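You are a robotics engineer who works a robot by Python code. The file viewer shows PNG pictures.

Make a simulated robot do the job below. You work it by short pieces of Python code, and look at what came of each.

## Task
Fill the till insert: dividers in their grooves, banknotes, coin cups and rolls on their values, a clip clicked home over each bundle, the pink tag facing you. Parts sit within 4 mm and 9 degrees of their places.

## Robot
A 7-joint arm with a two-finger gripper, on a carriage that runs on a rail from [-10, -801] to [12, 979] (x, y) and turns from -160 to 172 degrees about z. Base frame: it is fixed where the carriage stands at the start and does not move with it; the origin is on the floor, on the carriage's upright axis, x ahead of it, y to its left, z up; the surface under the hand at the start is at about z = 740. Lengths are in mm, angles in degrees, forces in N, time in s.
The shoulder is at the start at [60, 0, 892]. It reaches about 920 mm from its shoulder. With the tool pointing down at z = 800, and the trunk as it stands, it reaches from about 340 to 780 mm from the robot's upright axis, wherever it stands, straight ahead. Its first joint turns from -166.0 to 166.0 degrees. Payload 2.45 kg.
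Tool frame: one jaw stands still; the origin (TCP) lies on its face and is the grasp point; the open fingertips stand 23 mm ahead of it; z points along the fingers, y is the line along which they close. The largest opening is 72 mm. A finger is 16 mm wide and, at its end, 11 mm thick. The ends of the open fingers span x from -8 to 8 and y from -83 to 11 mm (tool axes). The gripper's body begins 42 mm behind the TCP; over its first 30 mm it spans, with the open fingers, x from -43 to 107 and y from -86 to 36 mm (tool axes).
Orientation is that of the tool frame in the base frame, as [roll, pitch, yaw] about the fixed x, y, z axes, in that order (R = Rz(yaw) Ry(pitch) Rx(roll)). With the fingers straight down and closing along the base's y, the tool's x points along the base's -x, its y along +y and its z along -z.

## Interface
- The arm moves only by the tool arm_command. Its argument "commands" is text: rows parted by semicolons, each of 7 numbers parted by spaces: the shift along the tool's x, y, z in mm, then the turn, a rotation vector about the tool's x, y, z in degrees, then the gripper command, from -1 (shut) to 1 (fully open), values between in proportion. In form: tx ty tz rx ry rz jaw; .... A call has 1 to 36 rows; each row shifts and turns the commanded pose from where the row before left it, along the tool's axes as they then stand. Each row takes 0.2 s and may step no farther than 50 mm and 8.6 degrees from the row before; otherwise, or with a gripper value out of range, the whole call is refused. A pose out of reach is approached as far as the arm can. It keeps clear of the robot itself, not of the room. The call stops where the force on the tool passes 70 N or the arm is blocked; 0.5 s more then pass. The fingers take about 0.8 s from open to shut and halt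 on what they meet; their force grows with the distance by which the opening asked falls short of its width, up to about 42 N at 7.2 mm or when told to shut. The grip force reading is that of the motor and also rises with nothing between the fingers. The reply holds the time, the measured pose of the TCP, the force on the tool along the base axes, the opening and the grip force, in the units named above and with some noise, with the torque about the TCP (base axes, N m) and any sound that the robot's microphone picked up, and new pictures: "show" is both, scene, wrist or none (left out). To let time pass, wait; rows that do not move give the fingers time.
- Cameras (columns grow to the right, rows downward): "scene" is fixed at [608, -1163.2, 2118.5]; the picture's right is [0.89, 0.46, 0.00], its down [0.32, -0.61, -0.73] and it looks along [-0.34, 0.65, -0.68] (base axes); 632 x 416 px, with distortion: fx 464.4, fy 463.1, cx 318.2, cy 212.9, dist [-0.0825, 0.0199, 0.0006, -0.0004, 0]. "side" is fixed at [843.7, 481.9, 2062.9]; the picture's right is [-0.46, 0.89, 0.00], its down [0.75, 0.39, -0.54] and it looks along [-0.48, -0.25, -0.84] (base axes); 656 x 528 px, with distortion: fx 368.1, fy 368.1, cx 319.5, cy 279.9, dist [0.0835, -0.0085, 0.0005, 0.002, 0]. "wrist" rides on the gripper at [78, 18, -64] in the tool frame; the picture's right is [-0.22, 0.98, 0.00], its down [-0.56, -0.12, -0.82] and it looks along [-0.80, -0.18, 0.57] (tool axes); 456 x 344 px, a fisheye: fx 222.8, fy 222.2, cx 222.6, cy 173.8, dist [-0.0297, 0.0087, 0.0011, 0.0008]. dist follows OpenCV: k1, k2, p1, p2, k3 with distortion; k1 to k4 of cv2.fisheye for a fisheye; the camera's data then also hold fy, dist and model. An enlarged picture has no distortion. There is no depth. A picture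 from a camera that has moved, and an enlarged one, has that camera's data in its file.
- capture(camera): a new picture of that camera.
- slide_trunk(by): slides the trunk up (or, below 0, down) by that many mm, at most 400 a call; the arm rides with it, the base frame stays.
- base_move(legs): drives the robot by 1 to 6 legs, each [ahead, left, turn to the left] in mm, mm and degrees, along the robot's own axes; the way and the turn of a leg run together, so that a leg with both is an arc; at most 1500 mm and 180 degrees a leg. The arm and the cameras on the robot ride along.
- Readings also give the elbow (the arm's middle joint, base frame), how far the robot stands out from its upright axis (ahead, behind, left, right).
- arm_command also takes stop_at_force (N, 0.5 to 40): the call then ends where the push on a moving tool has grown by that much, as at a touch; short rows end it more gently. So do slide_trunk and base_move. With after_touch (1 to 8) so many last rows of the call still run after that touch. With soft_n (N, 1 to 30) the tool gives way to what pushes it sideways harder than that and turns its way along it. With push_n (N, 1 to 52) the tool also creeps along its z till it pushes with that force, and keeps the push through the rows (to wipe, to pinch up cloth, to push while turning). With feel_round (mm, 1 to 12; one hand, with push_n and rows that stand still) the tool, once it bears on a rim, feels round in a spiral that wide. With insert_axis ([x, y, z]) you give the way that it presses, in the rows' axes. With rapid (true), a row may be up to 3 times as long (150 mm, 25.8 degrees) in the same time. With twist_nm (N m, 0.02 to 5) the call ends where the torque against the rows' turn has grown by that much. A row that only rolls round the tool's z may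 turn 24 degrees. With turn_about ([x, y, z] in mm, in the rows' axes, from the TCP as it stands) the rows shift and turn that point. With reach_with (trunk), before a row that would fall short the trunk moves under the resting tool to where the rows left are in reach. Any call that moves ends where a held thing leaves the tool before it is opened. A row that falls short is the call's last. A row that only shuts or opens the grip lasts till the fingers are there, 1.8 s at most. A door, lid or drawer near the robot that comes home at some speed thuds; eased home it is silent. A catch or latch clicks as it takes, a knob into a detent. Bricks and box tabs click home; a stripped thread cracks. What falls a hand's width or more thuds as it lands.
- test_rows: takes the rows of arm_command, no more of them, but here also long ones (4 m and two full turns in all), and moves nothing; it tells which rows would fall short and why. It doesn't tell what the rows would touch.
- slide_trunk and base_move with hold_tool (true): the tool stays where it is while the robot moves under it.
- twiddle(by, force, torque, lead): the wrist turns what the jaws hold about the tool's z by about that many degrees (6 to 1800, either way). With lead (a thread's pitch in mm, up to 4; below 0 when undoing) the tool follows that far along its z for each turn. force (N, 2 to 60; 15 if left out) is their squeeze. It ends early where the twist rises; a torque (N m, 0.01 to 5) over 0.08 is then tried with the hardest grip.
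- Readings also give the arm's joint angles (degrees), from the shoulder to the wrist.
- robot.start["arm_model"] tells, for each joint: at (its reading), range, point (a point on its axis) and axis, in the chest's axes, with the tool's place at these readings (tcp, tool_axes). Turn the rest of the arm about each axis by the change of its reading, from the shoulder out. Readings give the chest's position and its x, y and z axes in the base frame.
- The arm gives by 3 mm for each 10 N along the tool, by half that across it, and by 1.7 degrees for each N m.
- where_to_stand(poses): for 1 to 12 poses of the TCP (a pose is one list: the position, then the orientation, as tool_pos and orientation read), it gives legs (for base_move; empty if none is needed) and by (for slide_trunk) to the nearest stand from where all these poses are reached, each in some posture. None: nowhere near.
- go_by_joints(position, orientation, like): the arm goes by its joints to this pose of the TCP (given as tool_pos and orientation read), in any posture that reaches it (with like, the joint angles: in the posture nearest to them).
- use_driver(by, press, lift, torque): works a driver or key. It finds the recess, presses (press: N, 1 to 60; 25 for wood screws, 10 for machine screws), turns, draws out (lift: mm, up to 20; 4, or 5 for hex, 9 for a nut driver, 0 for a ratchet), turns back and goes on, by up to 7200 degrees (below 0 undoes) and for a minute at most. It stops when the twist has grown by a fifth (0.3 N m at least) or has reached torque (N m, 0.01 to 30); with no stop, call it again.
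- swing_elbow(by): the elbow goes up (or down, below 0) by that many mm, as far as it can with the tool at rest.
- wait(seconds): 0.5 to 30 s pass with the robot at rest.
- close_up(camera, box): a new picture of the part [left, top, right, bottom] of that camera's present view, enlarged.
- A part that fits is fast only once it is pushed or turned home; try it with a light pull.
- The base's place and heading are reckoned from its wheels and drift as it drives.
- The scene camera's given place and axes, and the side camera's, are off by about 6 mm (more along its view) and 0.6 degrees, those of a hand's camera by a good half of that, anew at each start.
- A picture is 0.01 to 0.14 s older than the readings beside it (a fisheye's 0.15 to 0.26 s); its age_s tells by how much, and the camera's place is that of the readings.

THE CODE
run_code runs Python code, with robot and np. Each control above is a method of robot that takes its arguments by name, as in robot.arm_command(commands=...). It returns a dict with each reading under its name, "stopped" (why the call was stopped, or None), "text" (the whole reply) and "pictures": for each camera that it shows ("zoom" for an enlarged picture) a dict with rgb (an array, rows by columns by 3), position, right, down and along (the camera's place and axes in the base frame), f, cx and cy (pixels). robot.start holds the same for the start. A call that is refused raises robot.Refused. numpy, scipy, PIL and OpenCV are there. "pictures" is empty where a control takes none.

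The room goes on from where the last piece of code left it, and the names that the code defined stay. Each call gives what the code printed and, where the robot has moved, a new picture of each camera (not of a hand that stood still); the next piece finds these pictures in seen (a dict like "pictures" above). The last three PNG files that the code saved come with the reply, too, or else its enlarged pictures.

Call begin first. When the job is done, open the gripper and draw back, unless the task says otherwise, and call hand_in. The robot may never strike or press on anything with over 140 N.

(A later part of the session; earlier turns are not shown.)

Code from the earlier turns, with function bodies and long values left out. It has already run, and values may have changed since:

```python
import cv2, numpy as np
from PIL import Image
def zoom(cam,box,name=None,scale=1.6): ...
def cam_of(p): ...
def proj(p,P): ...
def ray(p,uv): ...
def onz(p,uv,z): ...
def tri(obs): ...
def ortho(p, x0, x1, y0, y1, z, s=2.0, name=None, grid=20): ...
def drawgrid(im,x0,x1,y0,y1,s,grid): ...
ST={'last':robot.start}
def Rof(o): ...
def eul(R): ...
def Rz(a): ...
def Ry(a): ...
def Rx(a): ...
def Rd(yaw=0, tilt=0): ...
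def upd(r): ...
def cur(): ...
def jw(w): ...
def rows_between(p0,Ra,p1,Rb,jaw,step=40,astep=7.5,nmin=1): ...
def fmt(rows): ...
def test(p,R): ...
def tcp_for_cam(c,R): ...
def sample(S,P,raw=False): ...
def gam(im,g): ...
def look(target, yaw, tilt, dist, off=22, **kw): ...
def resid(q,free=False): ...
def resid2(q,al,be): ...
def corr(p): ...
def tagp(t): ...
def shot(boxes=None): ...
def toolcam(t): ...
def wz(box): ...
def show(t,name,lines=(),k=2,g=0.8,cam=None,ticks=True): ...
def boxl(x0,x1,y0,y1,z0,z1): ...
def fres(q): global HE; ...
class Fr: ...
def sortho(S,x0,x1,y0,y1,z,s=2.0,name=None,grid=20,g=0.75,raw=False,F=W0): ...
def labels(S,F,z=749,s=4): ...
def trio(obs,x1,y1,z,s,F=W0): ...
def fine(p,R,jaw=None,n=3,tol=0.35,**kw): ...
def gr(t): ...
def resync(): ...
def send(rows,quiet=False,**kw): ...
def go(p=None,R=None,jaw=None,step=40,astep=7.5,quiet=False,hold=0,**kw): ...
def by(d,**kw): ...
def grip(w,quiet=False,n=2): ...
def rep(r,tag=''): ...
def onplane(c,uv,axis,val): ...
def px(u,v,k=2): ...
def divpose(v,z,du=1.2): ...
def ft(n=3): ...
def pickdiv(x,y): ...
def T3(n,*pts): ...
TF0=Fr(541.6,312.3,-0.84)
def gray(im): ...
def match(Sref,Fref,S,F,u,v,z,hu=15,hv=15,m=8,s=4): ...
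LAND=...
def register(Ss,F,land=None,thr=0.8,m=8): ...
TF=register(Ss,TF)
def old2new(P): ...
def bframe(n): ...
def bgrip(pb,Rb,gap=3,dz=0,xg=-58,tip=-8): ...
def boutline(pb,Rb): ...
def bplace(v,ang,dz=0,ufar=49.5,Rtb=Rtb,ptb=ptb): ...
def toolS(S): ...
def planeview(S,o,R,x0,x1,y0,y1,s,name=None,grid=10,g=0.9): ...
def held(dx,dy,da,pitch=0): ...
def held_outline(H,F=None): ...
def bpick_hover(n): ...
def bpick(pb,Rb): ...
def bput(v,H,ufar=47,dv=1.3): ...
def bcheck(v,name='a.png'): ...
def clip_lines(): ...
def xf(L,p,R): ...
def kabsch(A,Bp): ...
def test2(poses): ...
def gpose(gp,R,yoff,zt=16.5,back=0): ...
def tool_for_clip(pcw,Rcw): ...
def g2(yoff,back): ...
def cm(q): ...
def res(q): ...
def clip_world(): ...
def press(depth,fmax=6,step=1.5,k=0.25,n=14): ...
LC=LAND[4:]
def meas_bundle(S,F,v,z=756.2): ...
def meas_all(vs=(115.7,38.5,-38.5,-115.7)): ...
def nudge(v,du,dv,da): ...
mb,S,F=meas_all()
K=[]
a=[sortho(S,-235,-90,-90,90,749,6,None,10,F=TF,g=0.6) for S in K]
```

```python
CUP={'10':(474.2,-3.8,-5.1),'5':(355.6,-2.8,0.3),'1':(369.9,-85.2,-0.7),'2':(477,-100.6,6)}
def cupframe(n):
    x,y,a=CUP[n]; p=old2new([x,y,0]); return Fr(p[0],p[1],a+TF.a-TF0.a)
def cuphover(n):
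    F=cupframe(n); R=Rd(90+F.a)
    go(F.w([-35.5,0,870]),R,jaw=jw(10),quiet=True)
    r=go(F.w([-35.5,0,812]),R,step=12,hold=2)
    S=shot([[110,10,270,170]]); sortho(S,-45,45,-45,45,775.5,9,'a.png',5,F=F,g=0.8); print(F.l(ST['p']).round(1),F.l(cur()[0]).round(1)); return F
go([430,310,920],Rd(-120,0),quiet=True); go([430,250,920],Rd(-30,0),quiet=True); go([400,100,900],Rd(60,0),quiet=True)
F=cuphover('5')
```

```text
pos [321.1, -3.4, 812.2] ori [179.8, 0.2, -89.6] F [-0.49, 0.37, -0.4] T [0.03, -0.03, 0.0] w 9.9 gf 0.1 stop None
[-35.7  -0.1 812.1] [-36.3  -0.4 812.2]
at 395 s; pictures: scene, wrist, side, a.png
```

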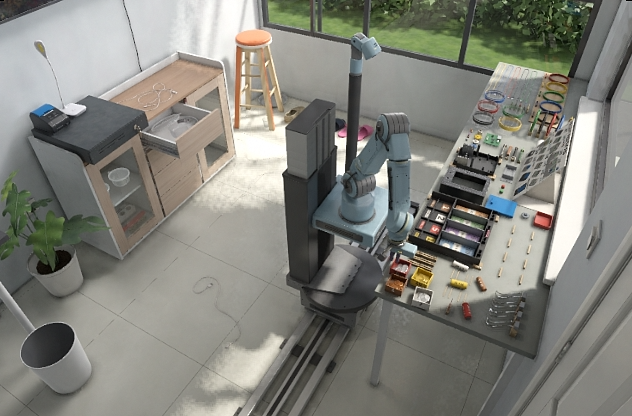

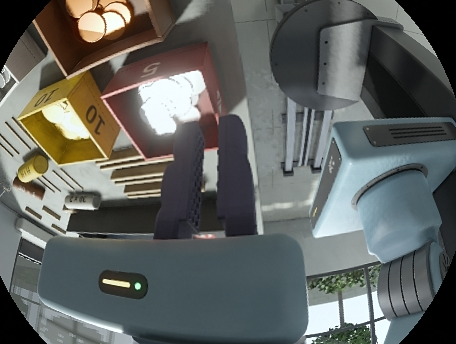

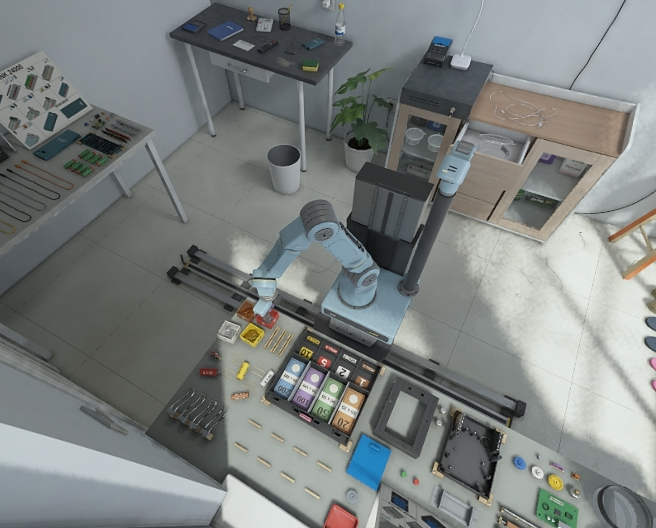

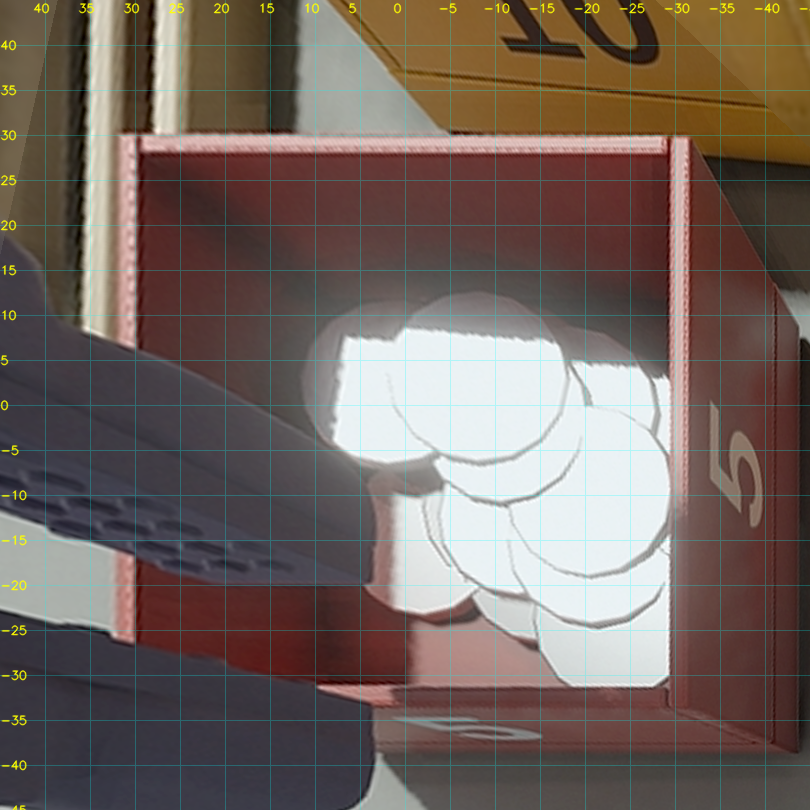

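```python
def cuppick(F,xw,yc=0):
    R=Rd(90+F.a)
    r=go(F.w([xw-2.8,yc,785]),R,step=4,stop_at_force=4,quiet=True)
    if r['stopped']: return False
    go(F.w([xw-0.3,yc,785]),R,step=1.5,quiet=True,hold=1)
    r=grip(0,n=3)
    r=by([0,0,15],step=3,hold=1,stop_at_force=10); print(ft(2))
    if r['stopped']: return False
    by([0,0,60],step=12,hold=2,quiet=True)
    S=shot([[110,10,270,210]]); show(S['tiles'][0],'b.png',boxl(-32,32,-64,0,9.5,44),cam=toolcam(S['tiles'][0]))
    planeview(toolS(S),np.array([0,-32,9.5]),Rd(90).T,-45,45,-45,45,9,'a.png',5); return S
S=cuppick(F,-33.3)
```

```text
pos [324.2, -3.8, 785.3] ori [-179.9, -0.2, -89.6] F [0.08, 0.08, -0.1] T [0.04, 0.05, 0.01] w 2.5 gf 38.3 stop None
 pos [323.5, -3.4, 799.5] ori [-179.9, -0.3, -89.6] F [0.2, -0.5, -1.2] T [-0.01, 0.08, 0.0] w 2.5 gf 38.6 stop None
(array([ 0.29,  0.1 , -1.36]), array([-0.005,  0.065, -0.01 ]), [323.5, -3.4, 799.3])
at 403 s; pictures: scene, wrist, side, b.png, a.png
```

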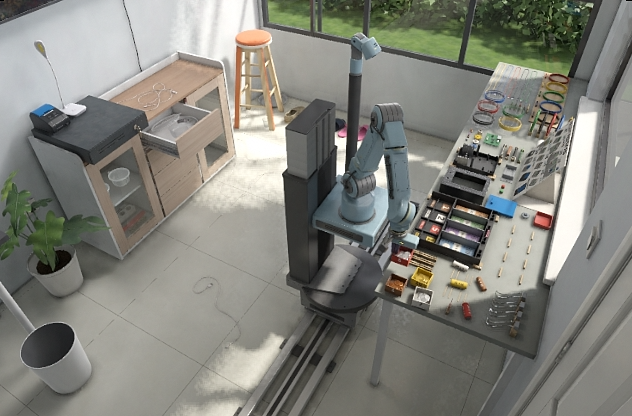

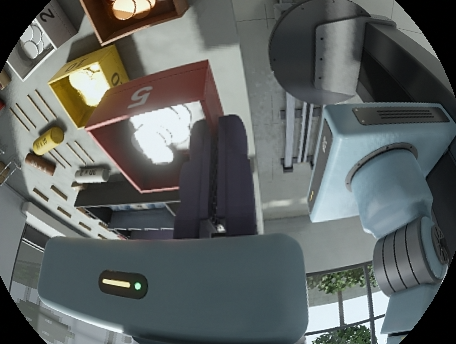

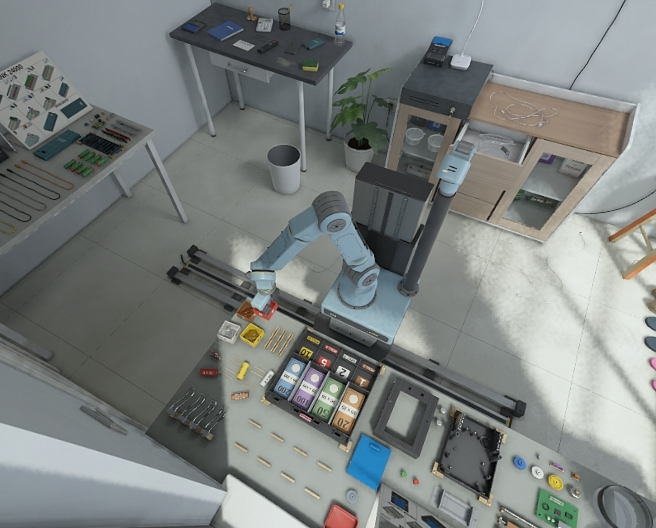

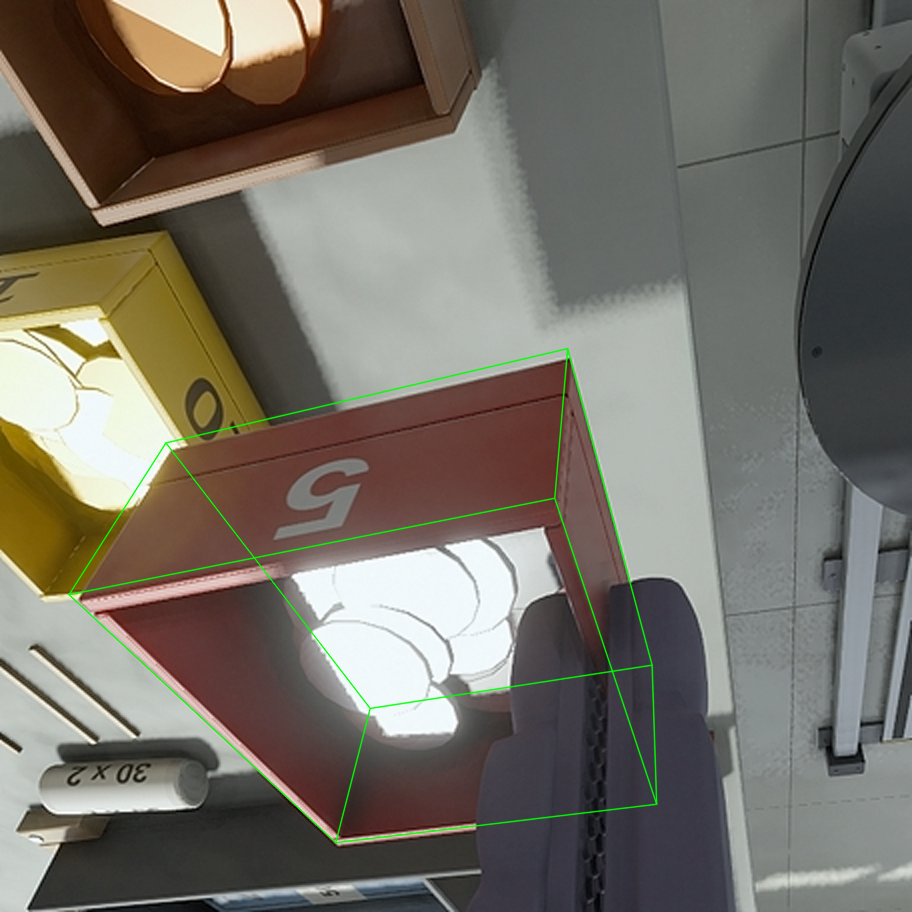

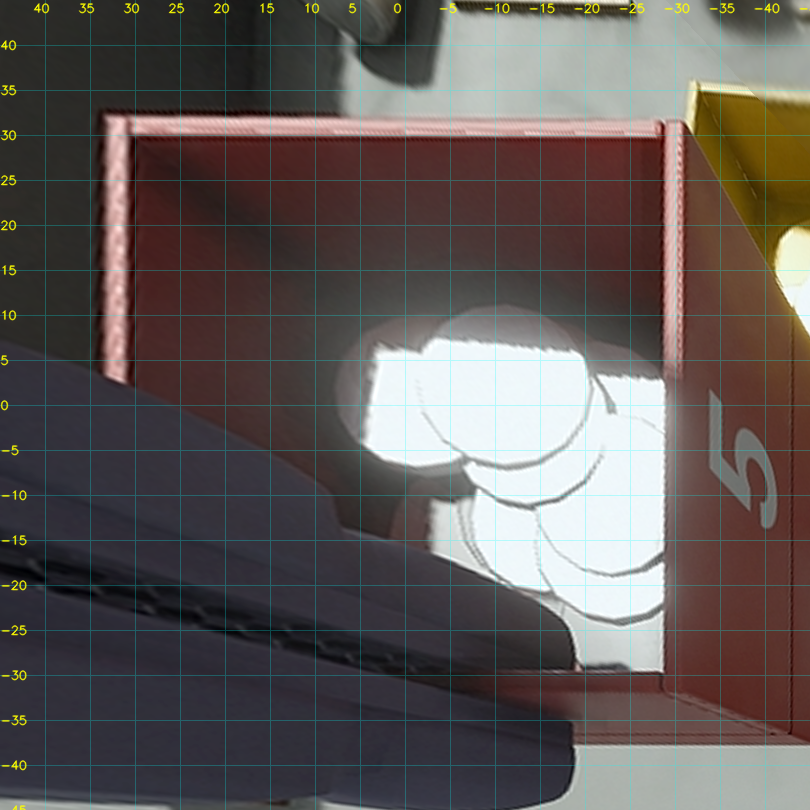

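```python
def cupover(v,dx=0,dy=0,da=0):
    R=Rd(90+TF.a-da); p=lambda z:TF.w([-135.8-32-dx,v-dy,z])
    go(p(860),R,step=18,astep=4,quiet=True); r=go(p(838),R,step=6,hold=2)
    S=shot([[110,0,290,180]]); 
    Fs=TF
    show(S['tiles'][0],'b.png',[TF.w([(-101.5,v+d,z) for d in(-38,38)]) for z in (749,785)]+[TF.w([(-170.2,v+d,762) for d in(-38,38)])]+[TF.w([(u,v-35,759) for u in(-101.5,-170.2)])],g=0.6)
    return p,R
pf,R=cupover(-38.5,0,1.2)
```

```text
pos [375.3, 274.8, 837.2] ori [-179.8, 0.2, -90.6] F [-0.05, -0.31, -1.52] T [-0.01, 0.05, 0.01] w 2.5 gf 38.5 stop None
at 408 s; pictures: scene, wrist, side, b.png
```

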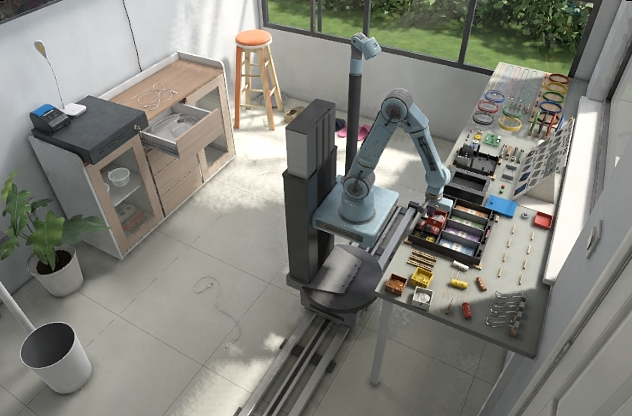

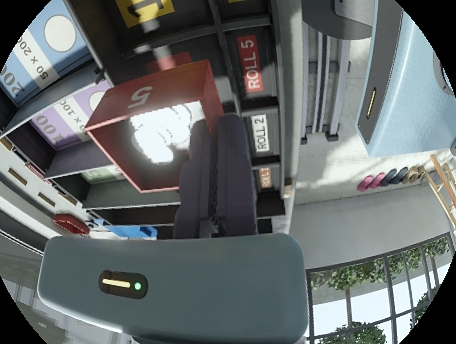

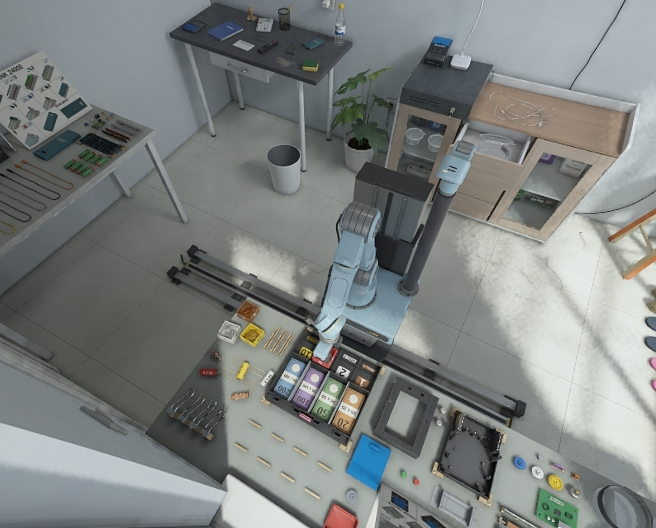

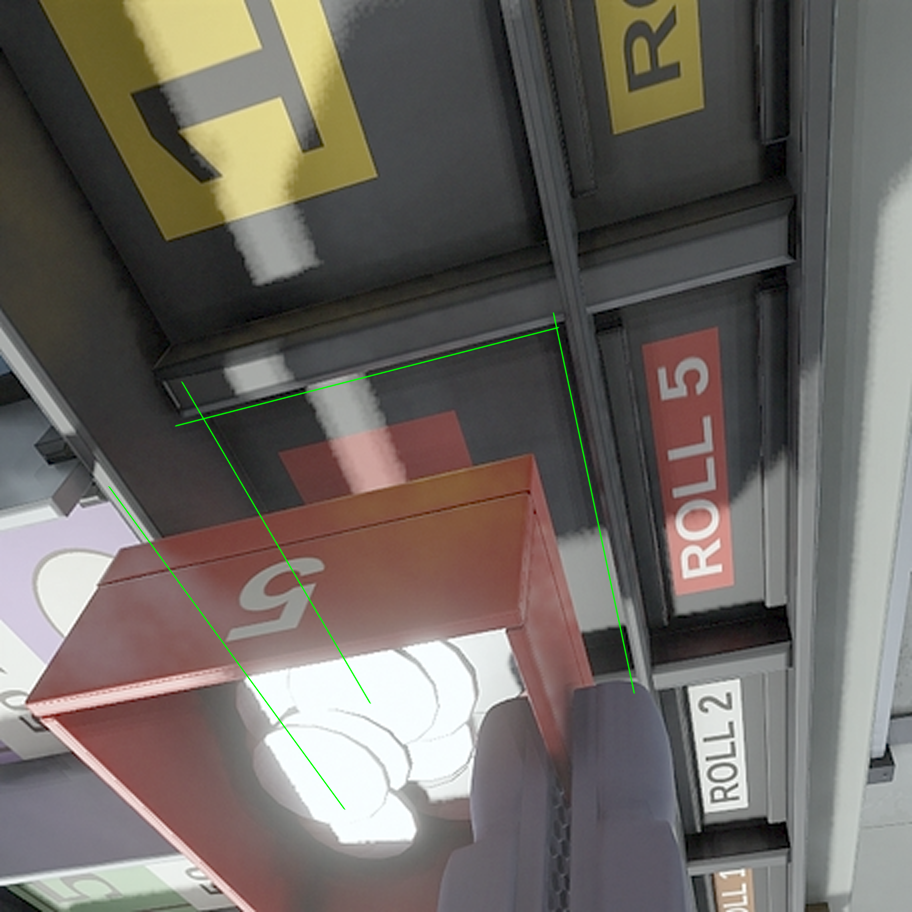

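```python
def cupdown(pf,R,du=0,dv=0):
    d=Rz(TF.a)@np.array([du,dv,0])
    r=go(pf(799)+d,R,step=4,stop_at_force=4,quiet=True)
    if r['stopped']: return False
    d=d+Rz(TF.a)@np.array([1.0,0,0])
    r=go(pf(788)+d,R,step=1.5,stop_at_force=4); print(TF.l(cur()[0]).round(1))
    if cur()[0][2]>795.5: return False
    grip(6,n=2,quiet=True); grip(9,n=2); by(Rz(TF.a)@np.array([-2.5,0,0]),quiet=True,step=1.5); by([0,0,22],step=5,stop_at_force=5,quiet=True); by([0,0,50],step=20,quiet=True,hold=1)
    S=shot([[100,0,280,180]]); sortho(S,-180,-90,TF.l(ST['p'])[1]-45,TF.l(ST['p'])[1]+45,783.5,7,'c.png',5,F=TF,g=0.7)
    return True
if cupdown(pf,R,-0.7,-0.7): F=cuphover('10')
```

```text
pos [373.9, 273.7, 793.2] ori [-179.8, -0.1, -90.6] F [-0.1, 0.7, 0.6] T [0.0, 0.03, 0.01] w 2.5 gf 38.6 stop stopped in row 8: the force on the tool changed by as much as was asked; the commanded pose now lies on the row's line, as far along as the tool got
    stopped in row 8: the force on the tool changed by as much as was asked; the commanded pose now lies on the row's line, as far along as the tool got
[-168.2  -41.2  793.2]
 pos [373.7, 273.7, 793.2] ori [-179.8, -0.1, -91.1] F [-0.09, 0.08, -0.26] T [0.05, 0.02, -0.01] w 9.3 gf 0.5 stop None
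 pos [441.3, -0.3, 811.7] ori [179.7, -0.1, -95.2] F [-0.16, 0.24, -0.66] T [-0.02, 0.0, 0.01] w 9.3 gf 0.0 stop None
[-35.3   0.  811.9] [-34.8   0.1 811.7]
at 420 s; pictures: scene, wrist, side, c.png, a.png
```

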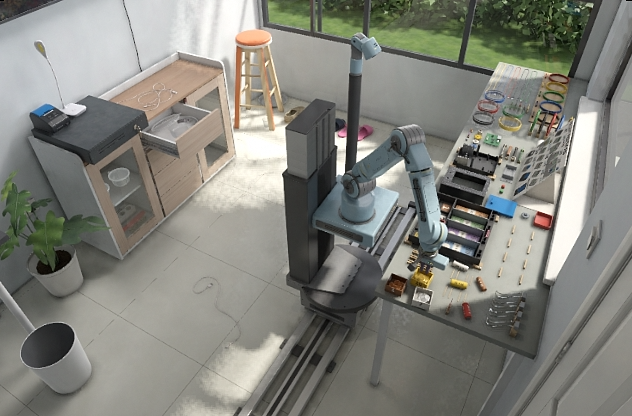

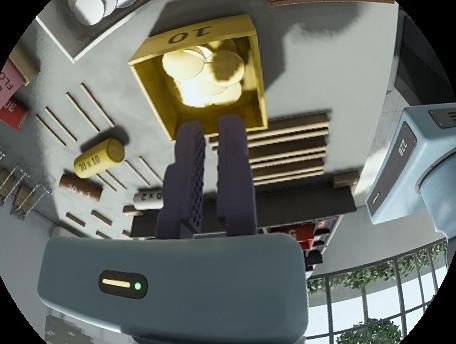

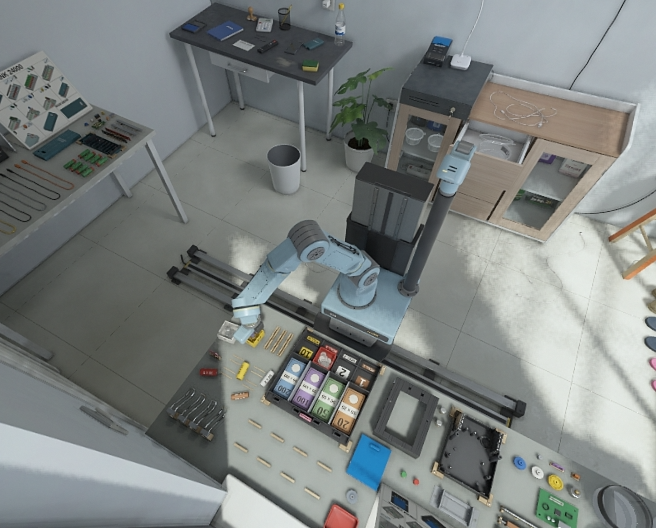

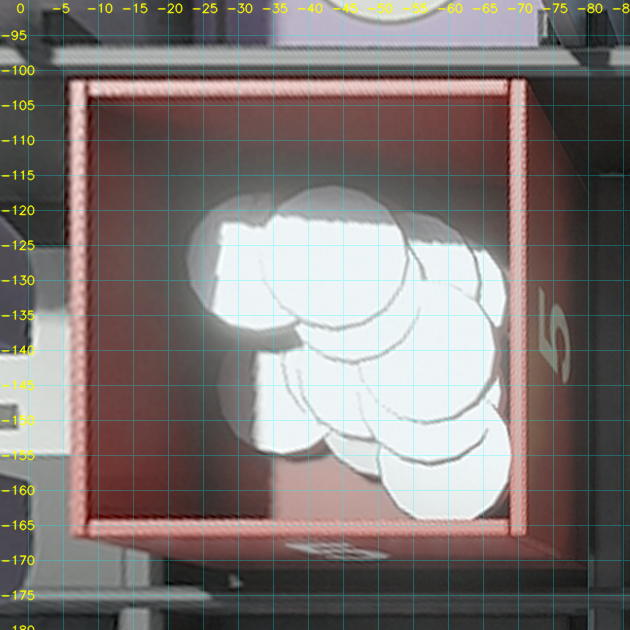

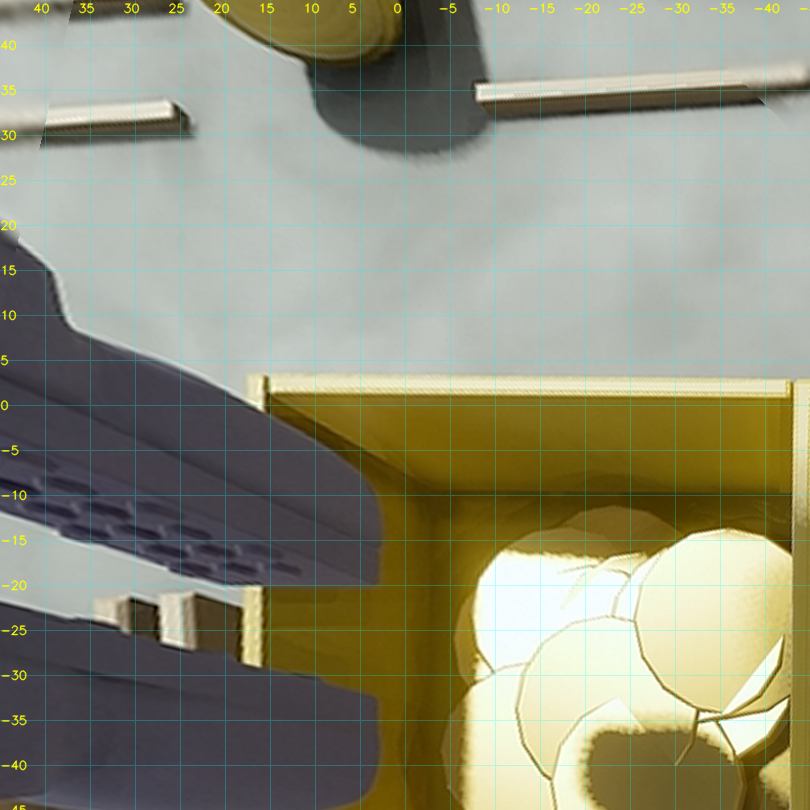

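```python
by([0,0,90],step=20,quiet=True)
D2=[]
for yaw,tilt,dist,tg in [(70,-12,240,[440,-40,770]),(0,-25,240,[470,-40,770])]:
    p,R=look(tg,yaw,tilt,dist,25); r=go(p,R,jaw=1,hold=3,quiet=True); D2.append(shot())
for i,n in enumerate('ab'): sortho(D2[i],310,540,-150,70,775.5,4,n+'.png',10,g=0.8)
zs2=zoom('side',[140,280,400,528]); ortho(zs2,280,950,-200,580,740,1.3,'c.png',50);
```

```text
at 426 s; pictures: scene, wrist, side, a.png, b.png, c.png
```

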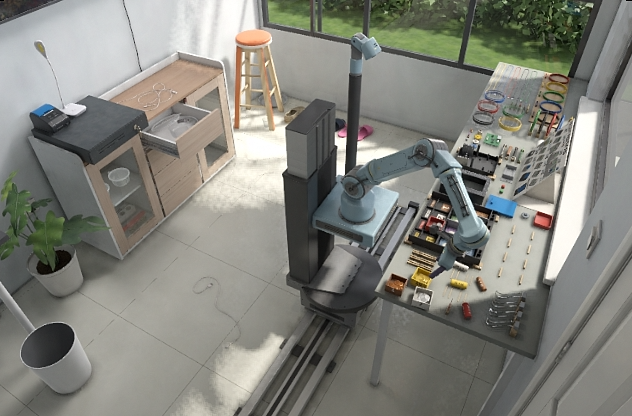

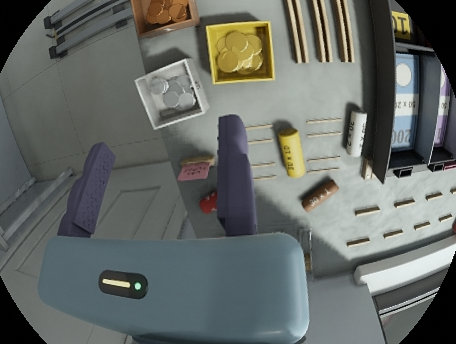

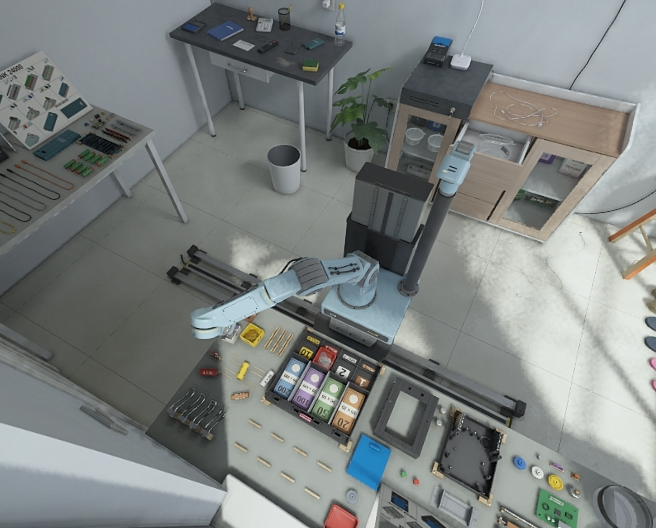

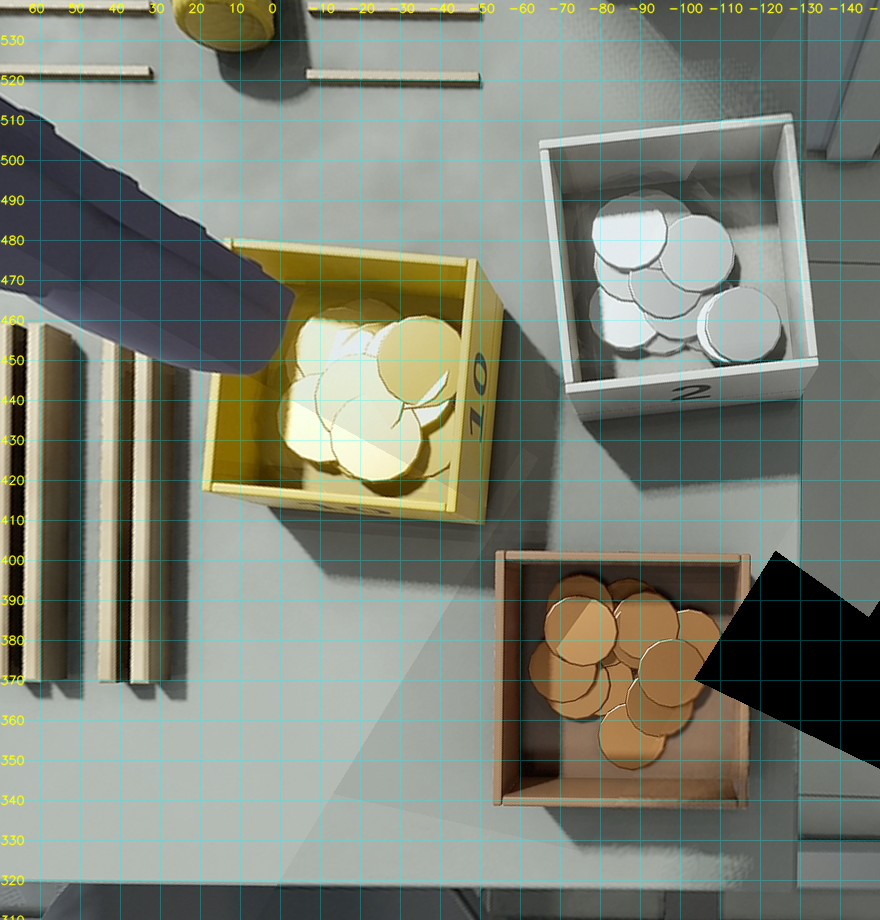

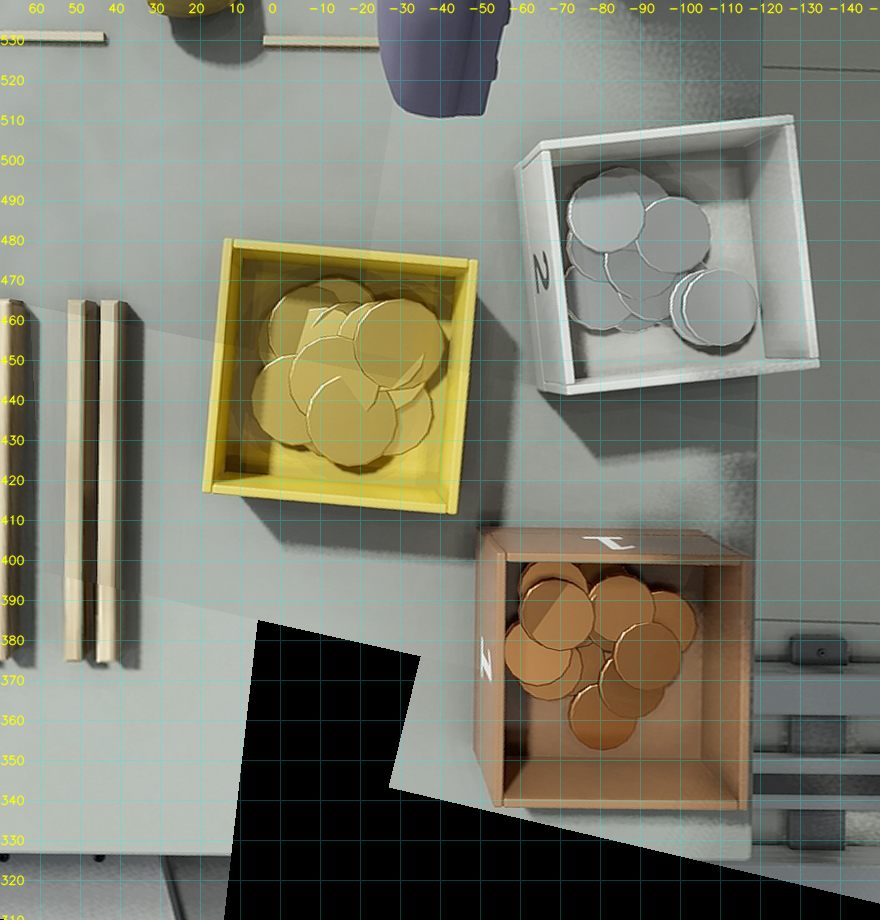

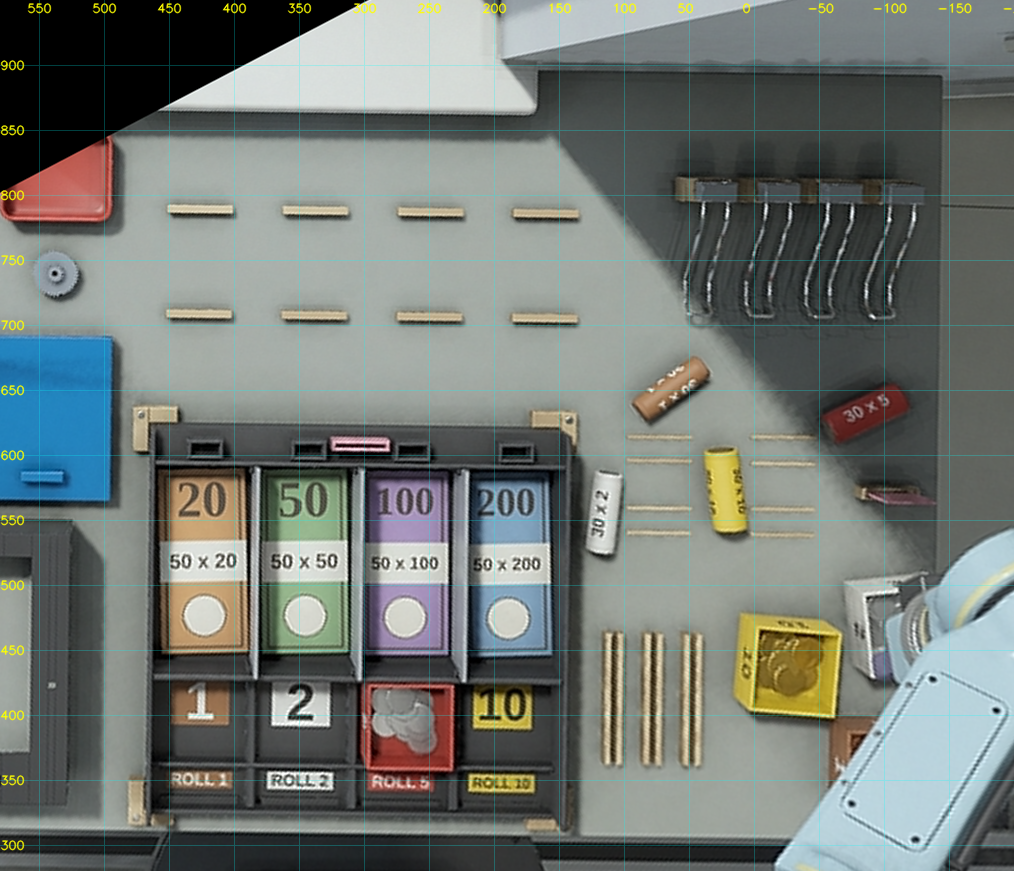

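```python
CUP={'10':(446,-15,-5),'1':(370,-85.4,-0.8),'2':(476.5,-99.8,6)}
def cupframe(n): return Fr(*CUP[n])
go([430,-20,900],Rd(50,0),quiet=True)
F=cuphover('10')
```

```text
pos [411.1, -13.1, 811.4] ori [179.9, 0.0, -94.9] F [0.11, 0.33, 0.0] T [0.01, -0.02, -0.02] w 9.7 gf 0.1 stop None
[-35.3  -0.3 811.8] [-34.9  -1.1 811.4]
at 431 s; pictures: scene, wrist, side, a.png
```

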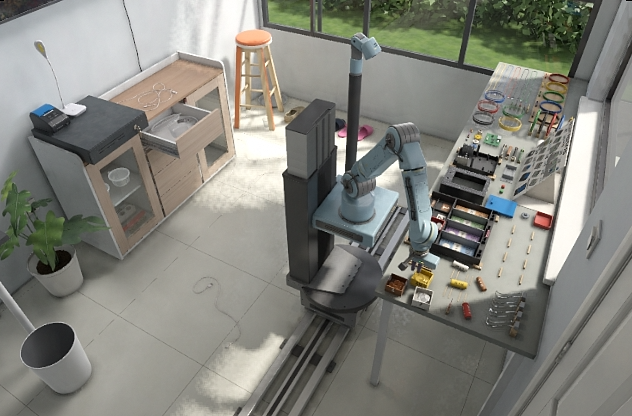

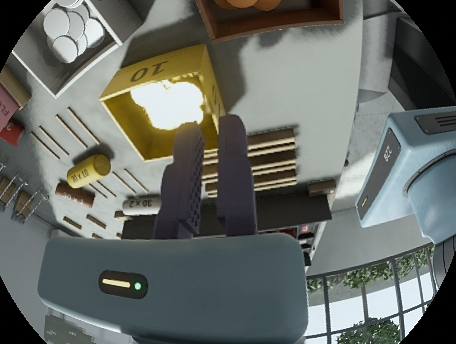

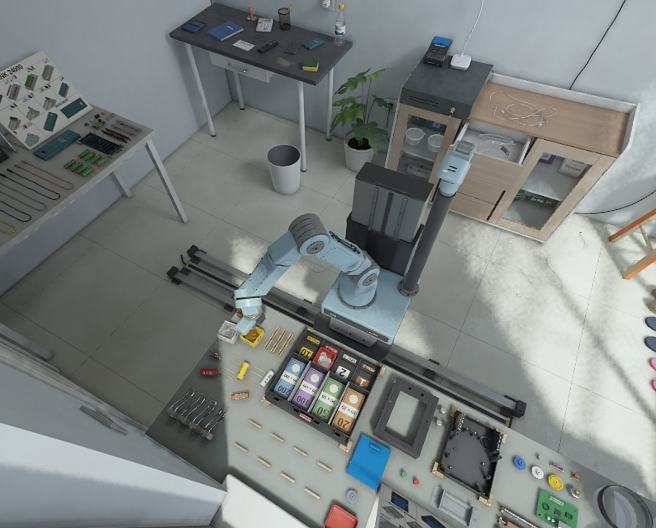

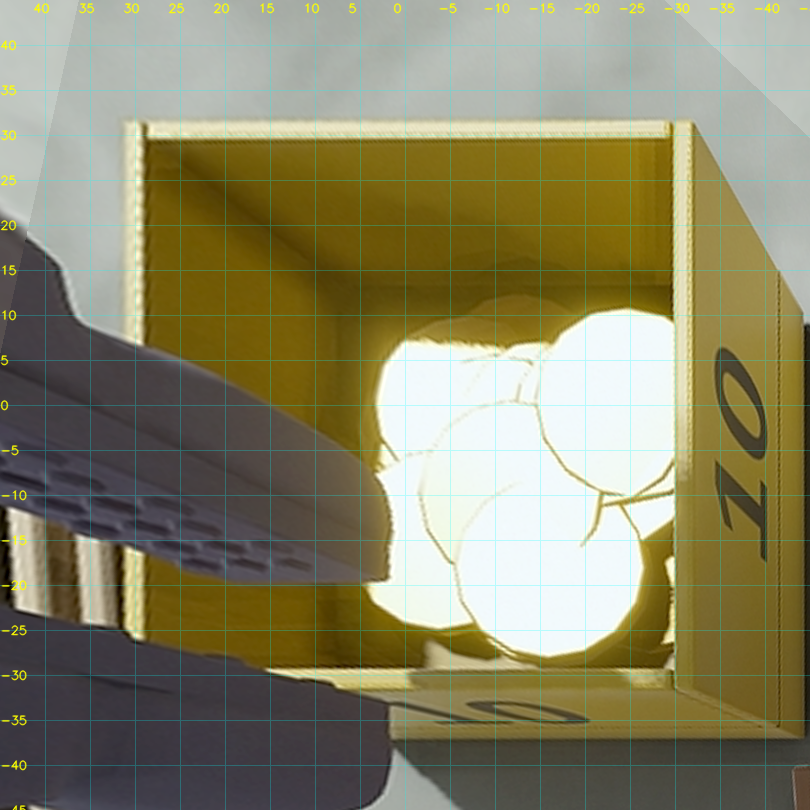

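```python
def cuppick(F,xw,yc=0,zg=785):
    R=Rd(90+F.a); ST['zg']=zg
    r=go(F.w([xw-2.8,yc,zg]),R,step=3,stop_at_force=3.5,quiet=True)
    if r['stopped']: return False
    go(F.w([xw-0.3,yc,zg]),R,step=1.5,quiet=True,hold=1)
    r=grip(0,n=3)
    r=by([0,0,15],step=3,hold=1,stop_at_force=10); print(ft(2))
    if r['stopped']: return False
    by([0,0,60],step=12,hold=2,quiet=True)
    S=shot([[110,10,270,210]])
    planeview(toolS(S),np.array([0,-32,zg-775.5]),Rd(90).T,-45,45,-45,45,8,'a.png',5); return S
def cupdown(pf,R,du=0,dv=0):
    d=Rz(TF.a)@np.array([du,dv,0]); zc=ST['zg']+8
    r=go(pf(zc+6)+d,R,step=4,stop_at_force=4,quiet=True)
    if r['stopped']: return False
    d=d+Rz(TF.a)@np.array([0.7,0,0])
    r=go(pf(zc-5)+d,R,step=1.5,stop_at_force=4); print(TF.l(cur()[0]).round(1))
    if cur()[0][2]>zc+2.5: return False
    grip(6,n=2,quiet=True); grip(9,n=2); by(Rz(TF.a)@np.array([-2.5,0,0]),quiet=True,step=1.5); by([0,0,22],step=5,stop_at_force=5,quiet=True); by([0,0,50],step=20,quiet=True,hold=1)
    S=shot([[100,0,280,180]]); sortho(S,-180,-90,TF.l(ST['p'])[1]-45,TF.l(ST['p'])[1]+45,783.5,7,'c.png',5,F=TF,g=0.7)
    return True
S=cuppick(F,-31.7,0,788)
if S: pf,R=cupover(-115.5,0,0)
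```

```text
pos [413.7, -11.8, 787.7] ori [-180.0, 0.2, -95.3] F [0.1, 0.06, 0.23] T [-0.01, 0.03, 0.03] w 2.5 gf 38.3 stop None
 pos [413.7, -11.5, 804.4] ori [-180.0, 0.2, -95.3] F [0.6, 0.3, -0.5] T [0.0, 0.01, 0.02] w 2.5 gf 38.2 stop None
(array([ 0.04, -0.17, -1.12]), array([ 0.015,  0.055, -0.01 ]), [413.6, -11.6, 804.2])
 pos [372.4, 199.0, 839.0] ori [-179.7, 0.2, -90.4] F [0.4, 0.47, -1.28] T [0.01, 0.04, -0.02] w 2.5 gf 38.6 stop None
at 443 s; pictures: scene, wrist, side, a.png, b.png
```

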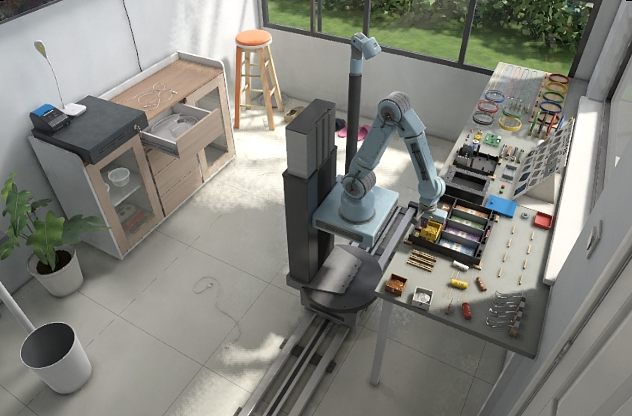

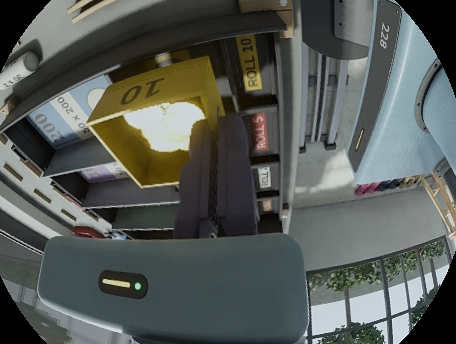

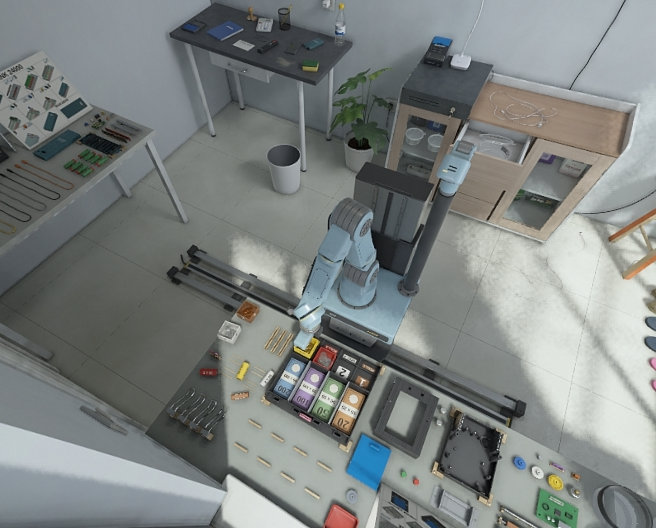

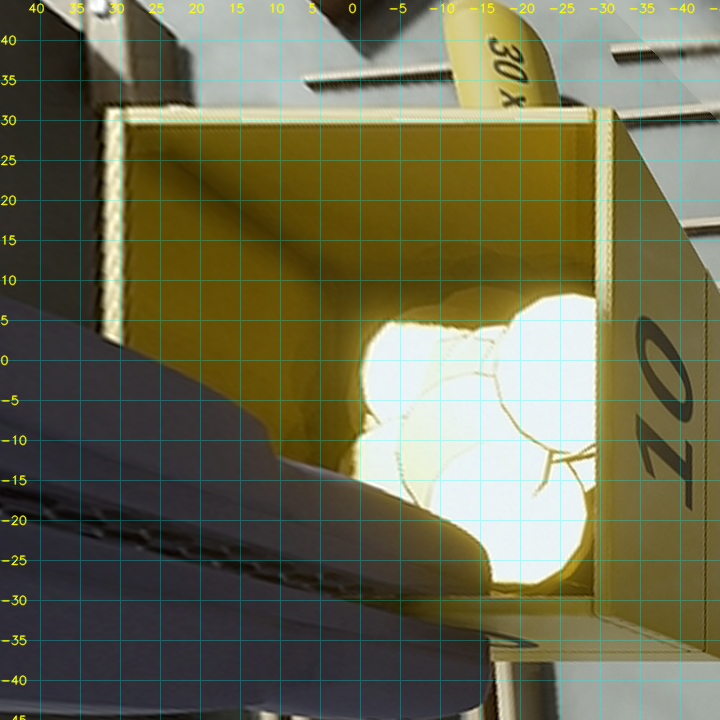

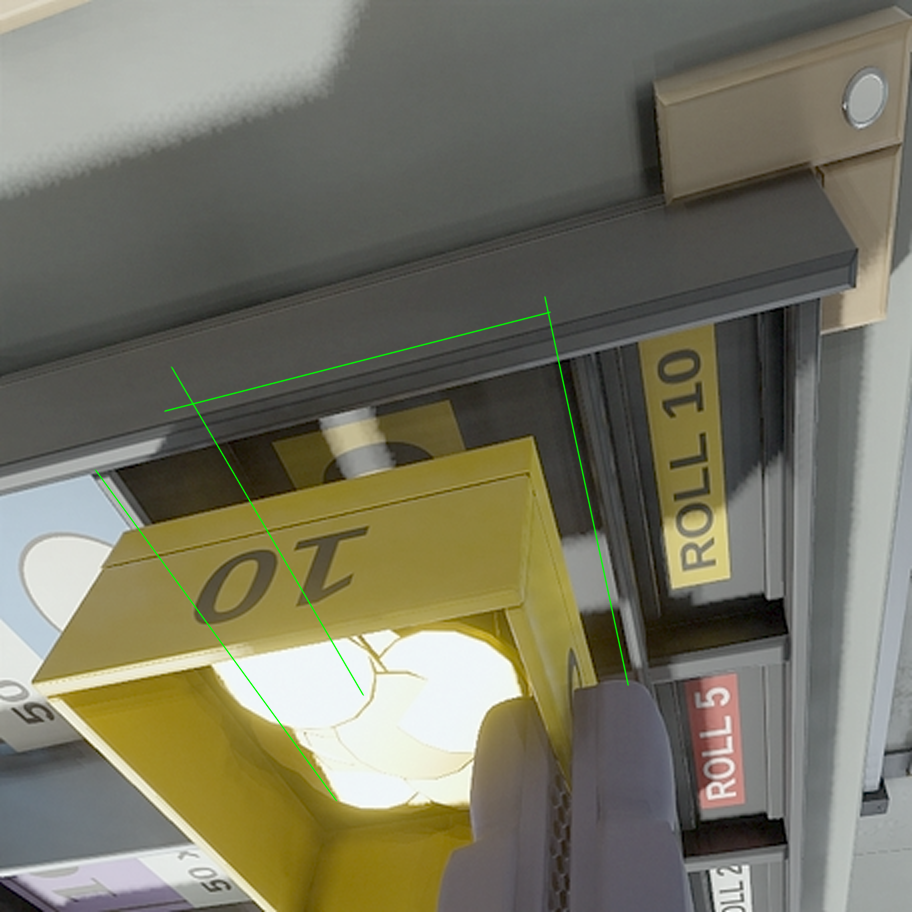

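```python
if cupdown(pf,R,-0.7,-0.6): F=cuphover('2')
```

```text
pos [372.8, 197.3, 796.5] ori [-180.0, 0.0, -90.9] F [-0.3, -0.8, 0.6] T [0.0, 0.02, -0.05] w 2.5 gf 37.9 stop stopped in row 7: the force on the tool changed by as much as was asked; the commanded pose now lies on the row's line, as far along as the tool got
    stopped in row 7: the force on the tool changed by as much as was asked; the commanded pose now lies on the row's line, as far along as the tool got
[-168.4 -117.6  796.5]
 pos [372.7, 197.3, 796.5] ori [-180.0, 0.0, -90.9] F [-0.23, -0.17, 0.2] T [0.0, -0.01, -0.01] w 9.6 gf 0.0 stop None
 pos [441.7, -103.1, 810.2] ori [-180.0, 0.0, -83.9] F [0.01, 0.1, -0.39] T [-0.02, 0.0, -0.01] w 9.6 gf 0.0 stop None
[-35.3   0.1 811.5] [-35.    0.4 810.2]
at 455 s; pictures: scene, wrist, side, c.png, a.png
```

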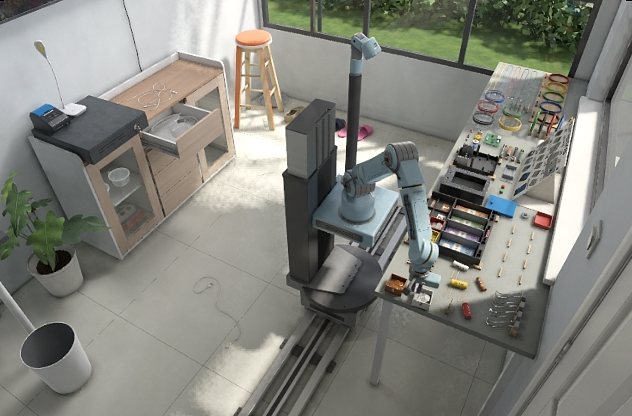

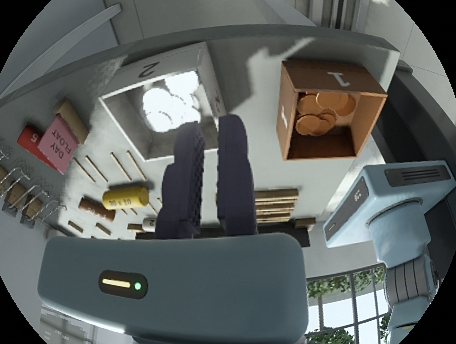

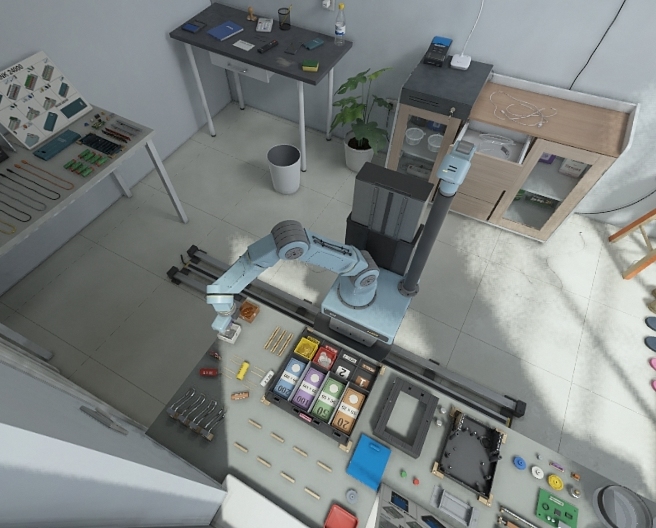

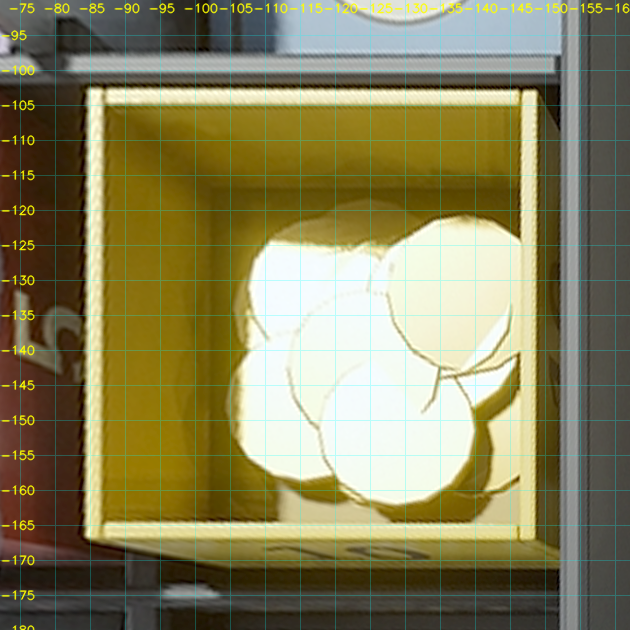

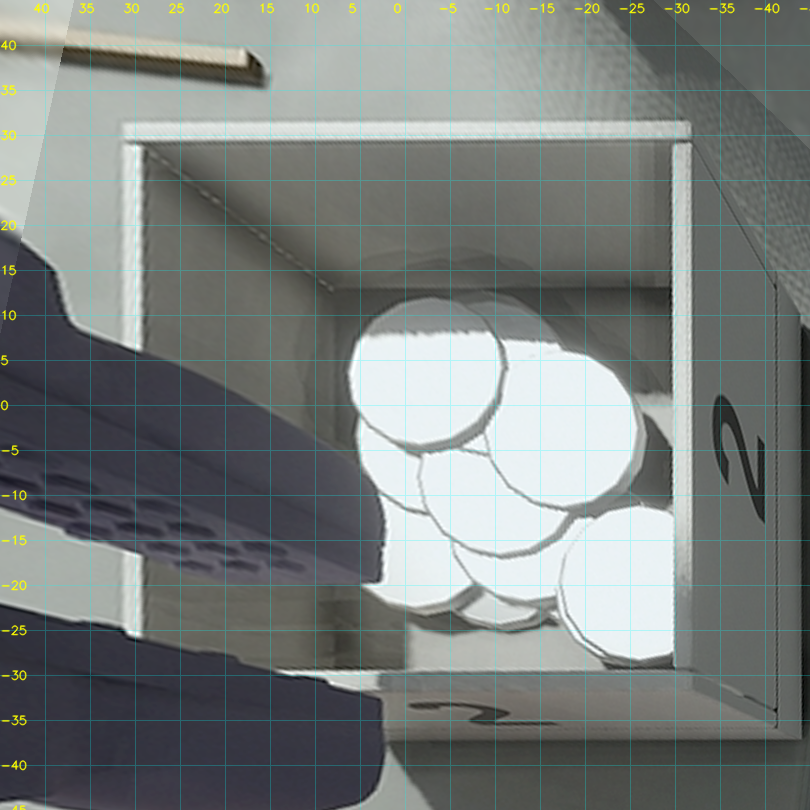

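```python
S=cuppick(F,-31.7,0,788)
if S: pf,R=cupover(38.5,0,0)
```

```text
pos [444.3, -101.9, 787.7] ori [-180.0, 0.0, -83.9] F [0.39, -0.1, 0.02] T [0.02, -0.04, -0.01] w 2.5 gf 38.9 stop None
 pos [445.1, -102.2, 803.0] ori [179.9, -0.1, -83.9] F [0.0, -0.6, -0.2] T [-0.02, 0.05, -0.01] w 2.5 gf 38.8 stop None
(array([ 0.09,  0.1 , -1.01]), array([-0.01,  0.01, -0.01]), [445.2, -102.2, 802.8])
 pos [376.1, 353.9, 837.4] ori [179.8, -0.2, -90.5] F [0.19, 0.16, -0.99] T [0.01, 0.03, -0.01] w 2.5 gf 38.8 stop None
at 470 s; pictures: scene, wrist, side, a.png, b.png
```

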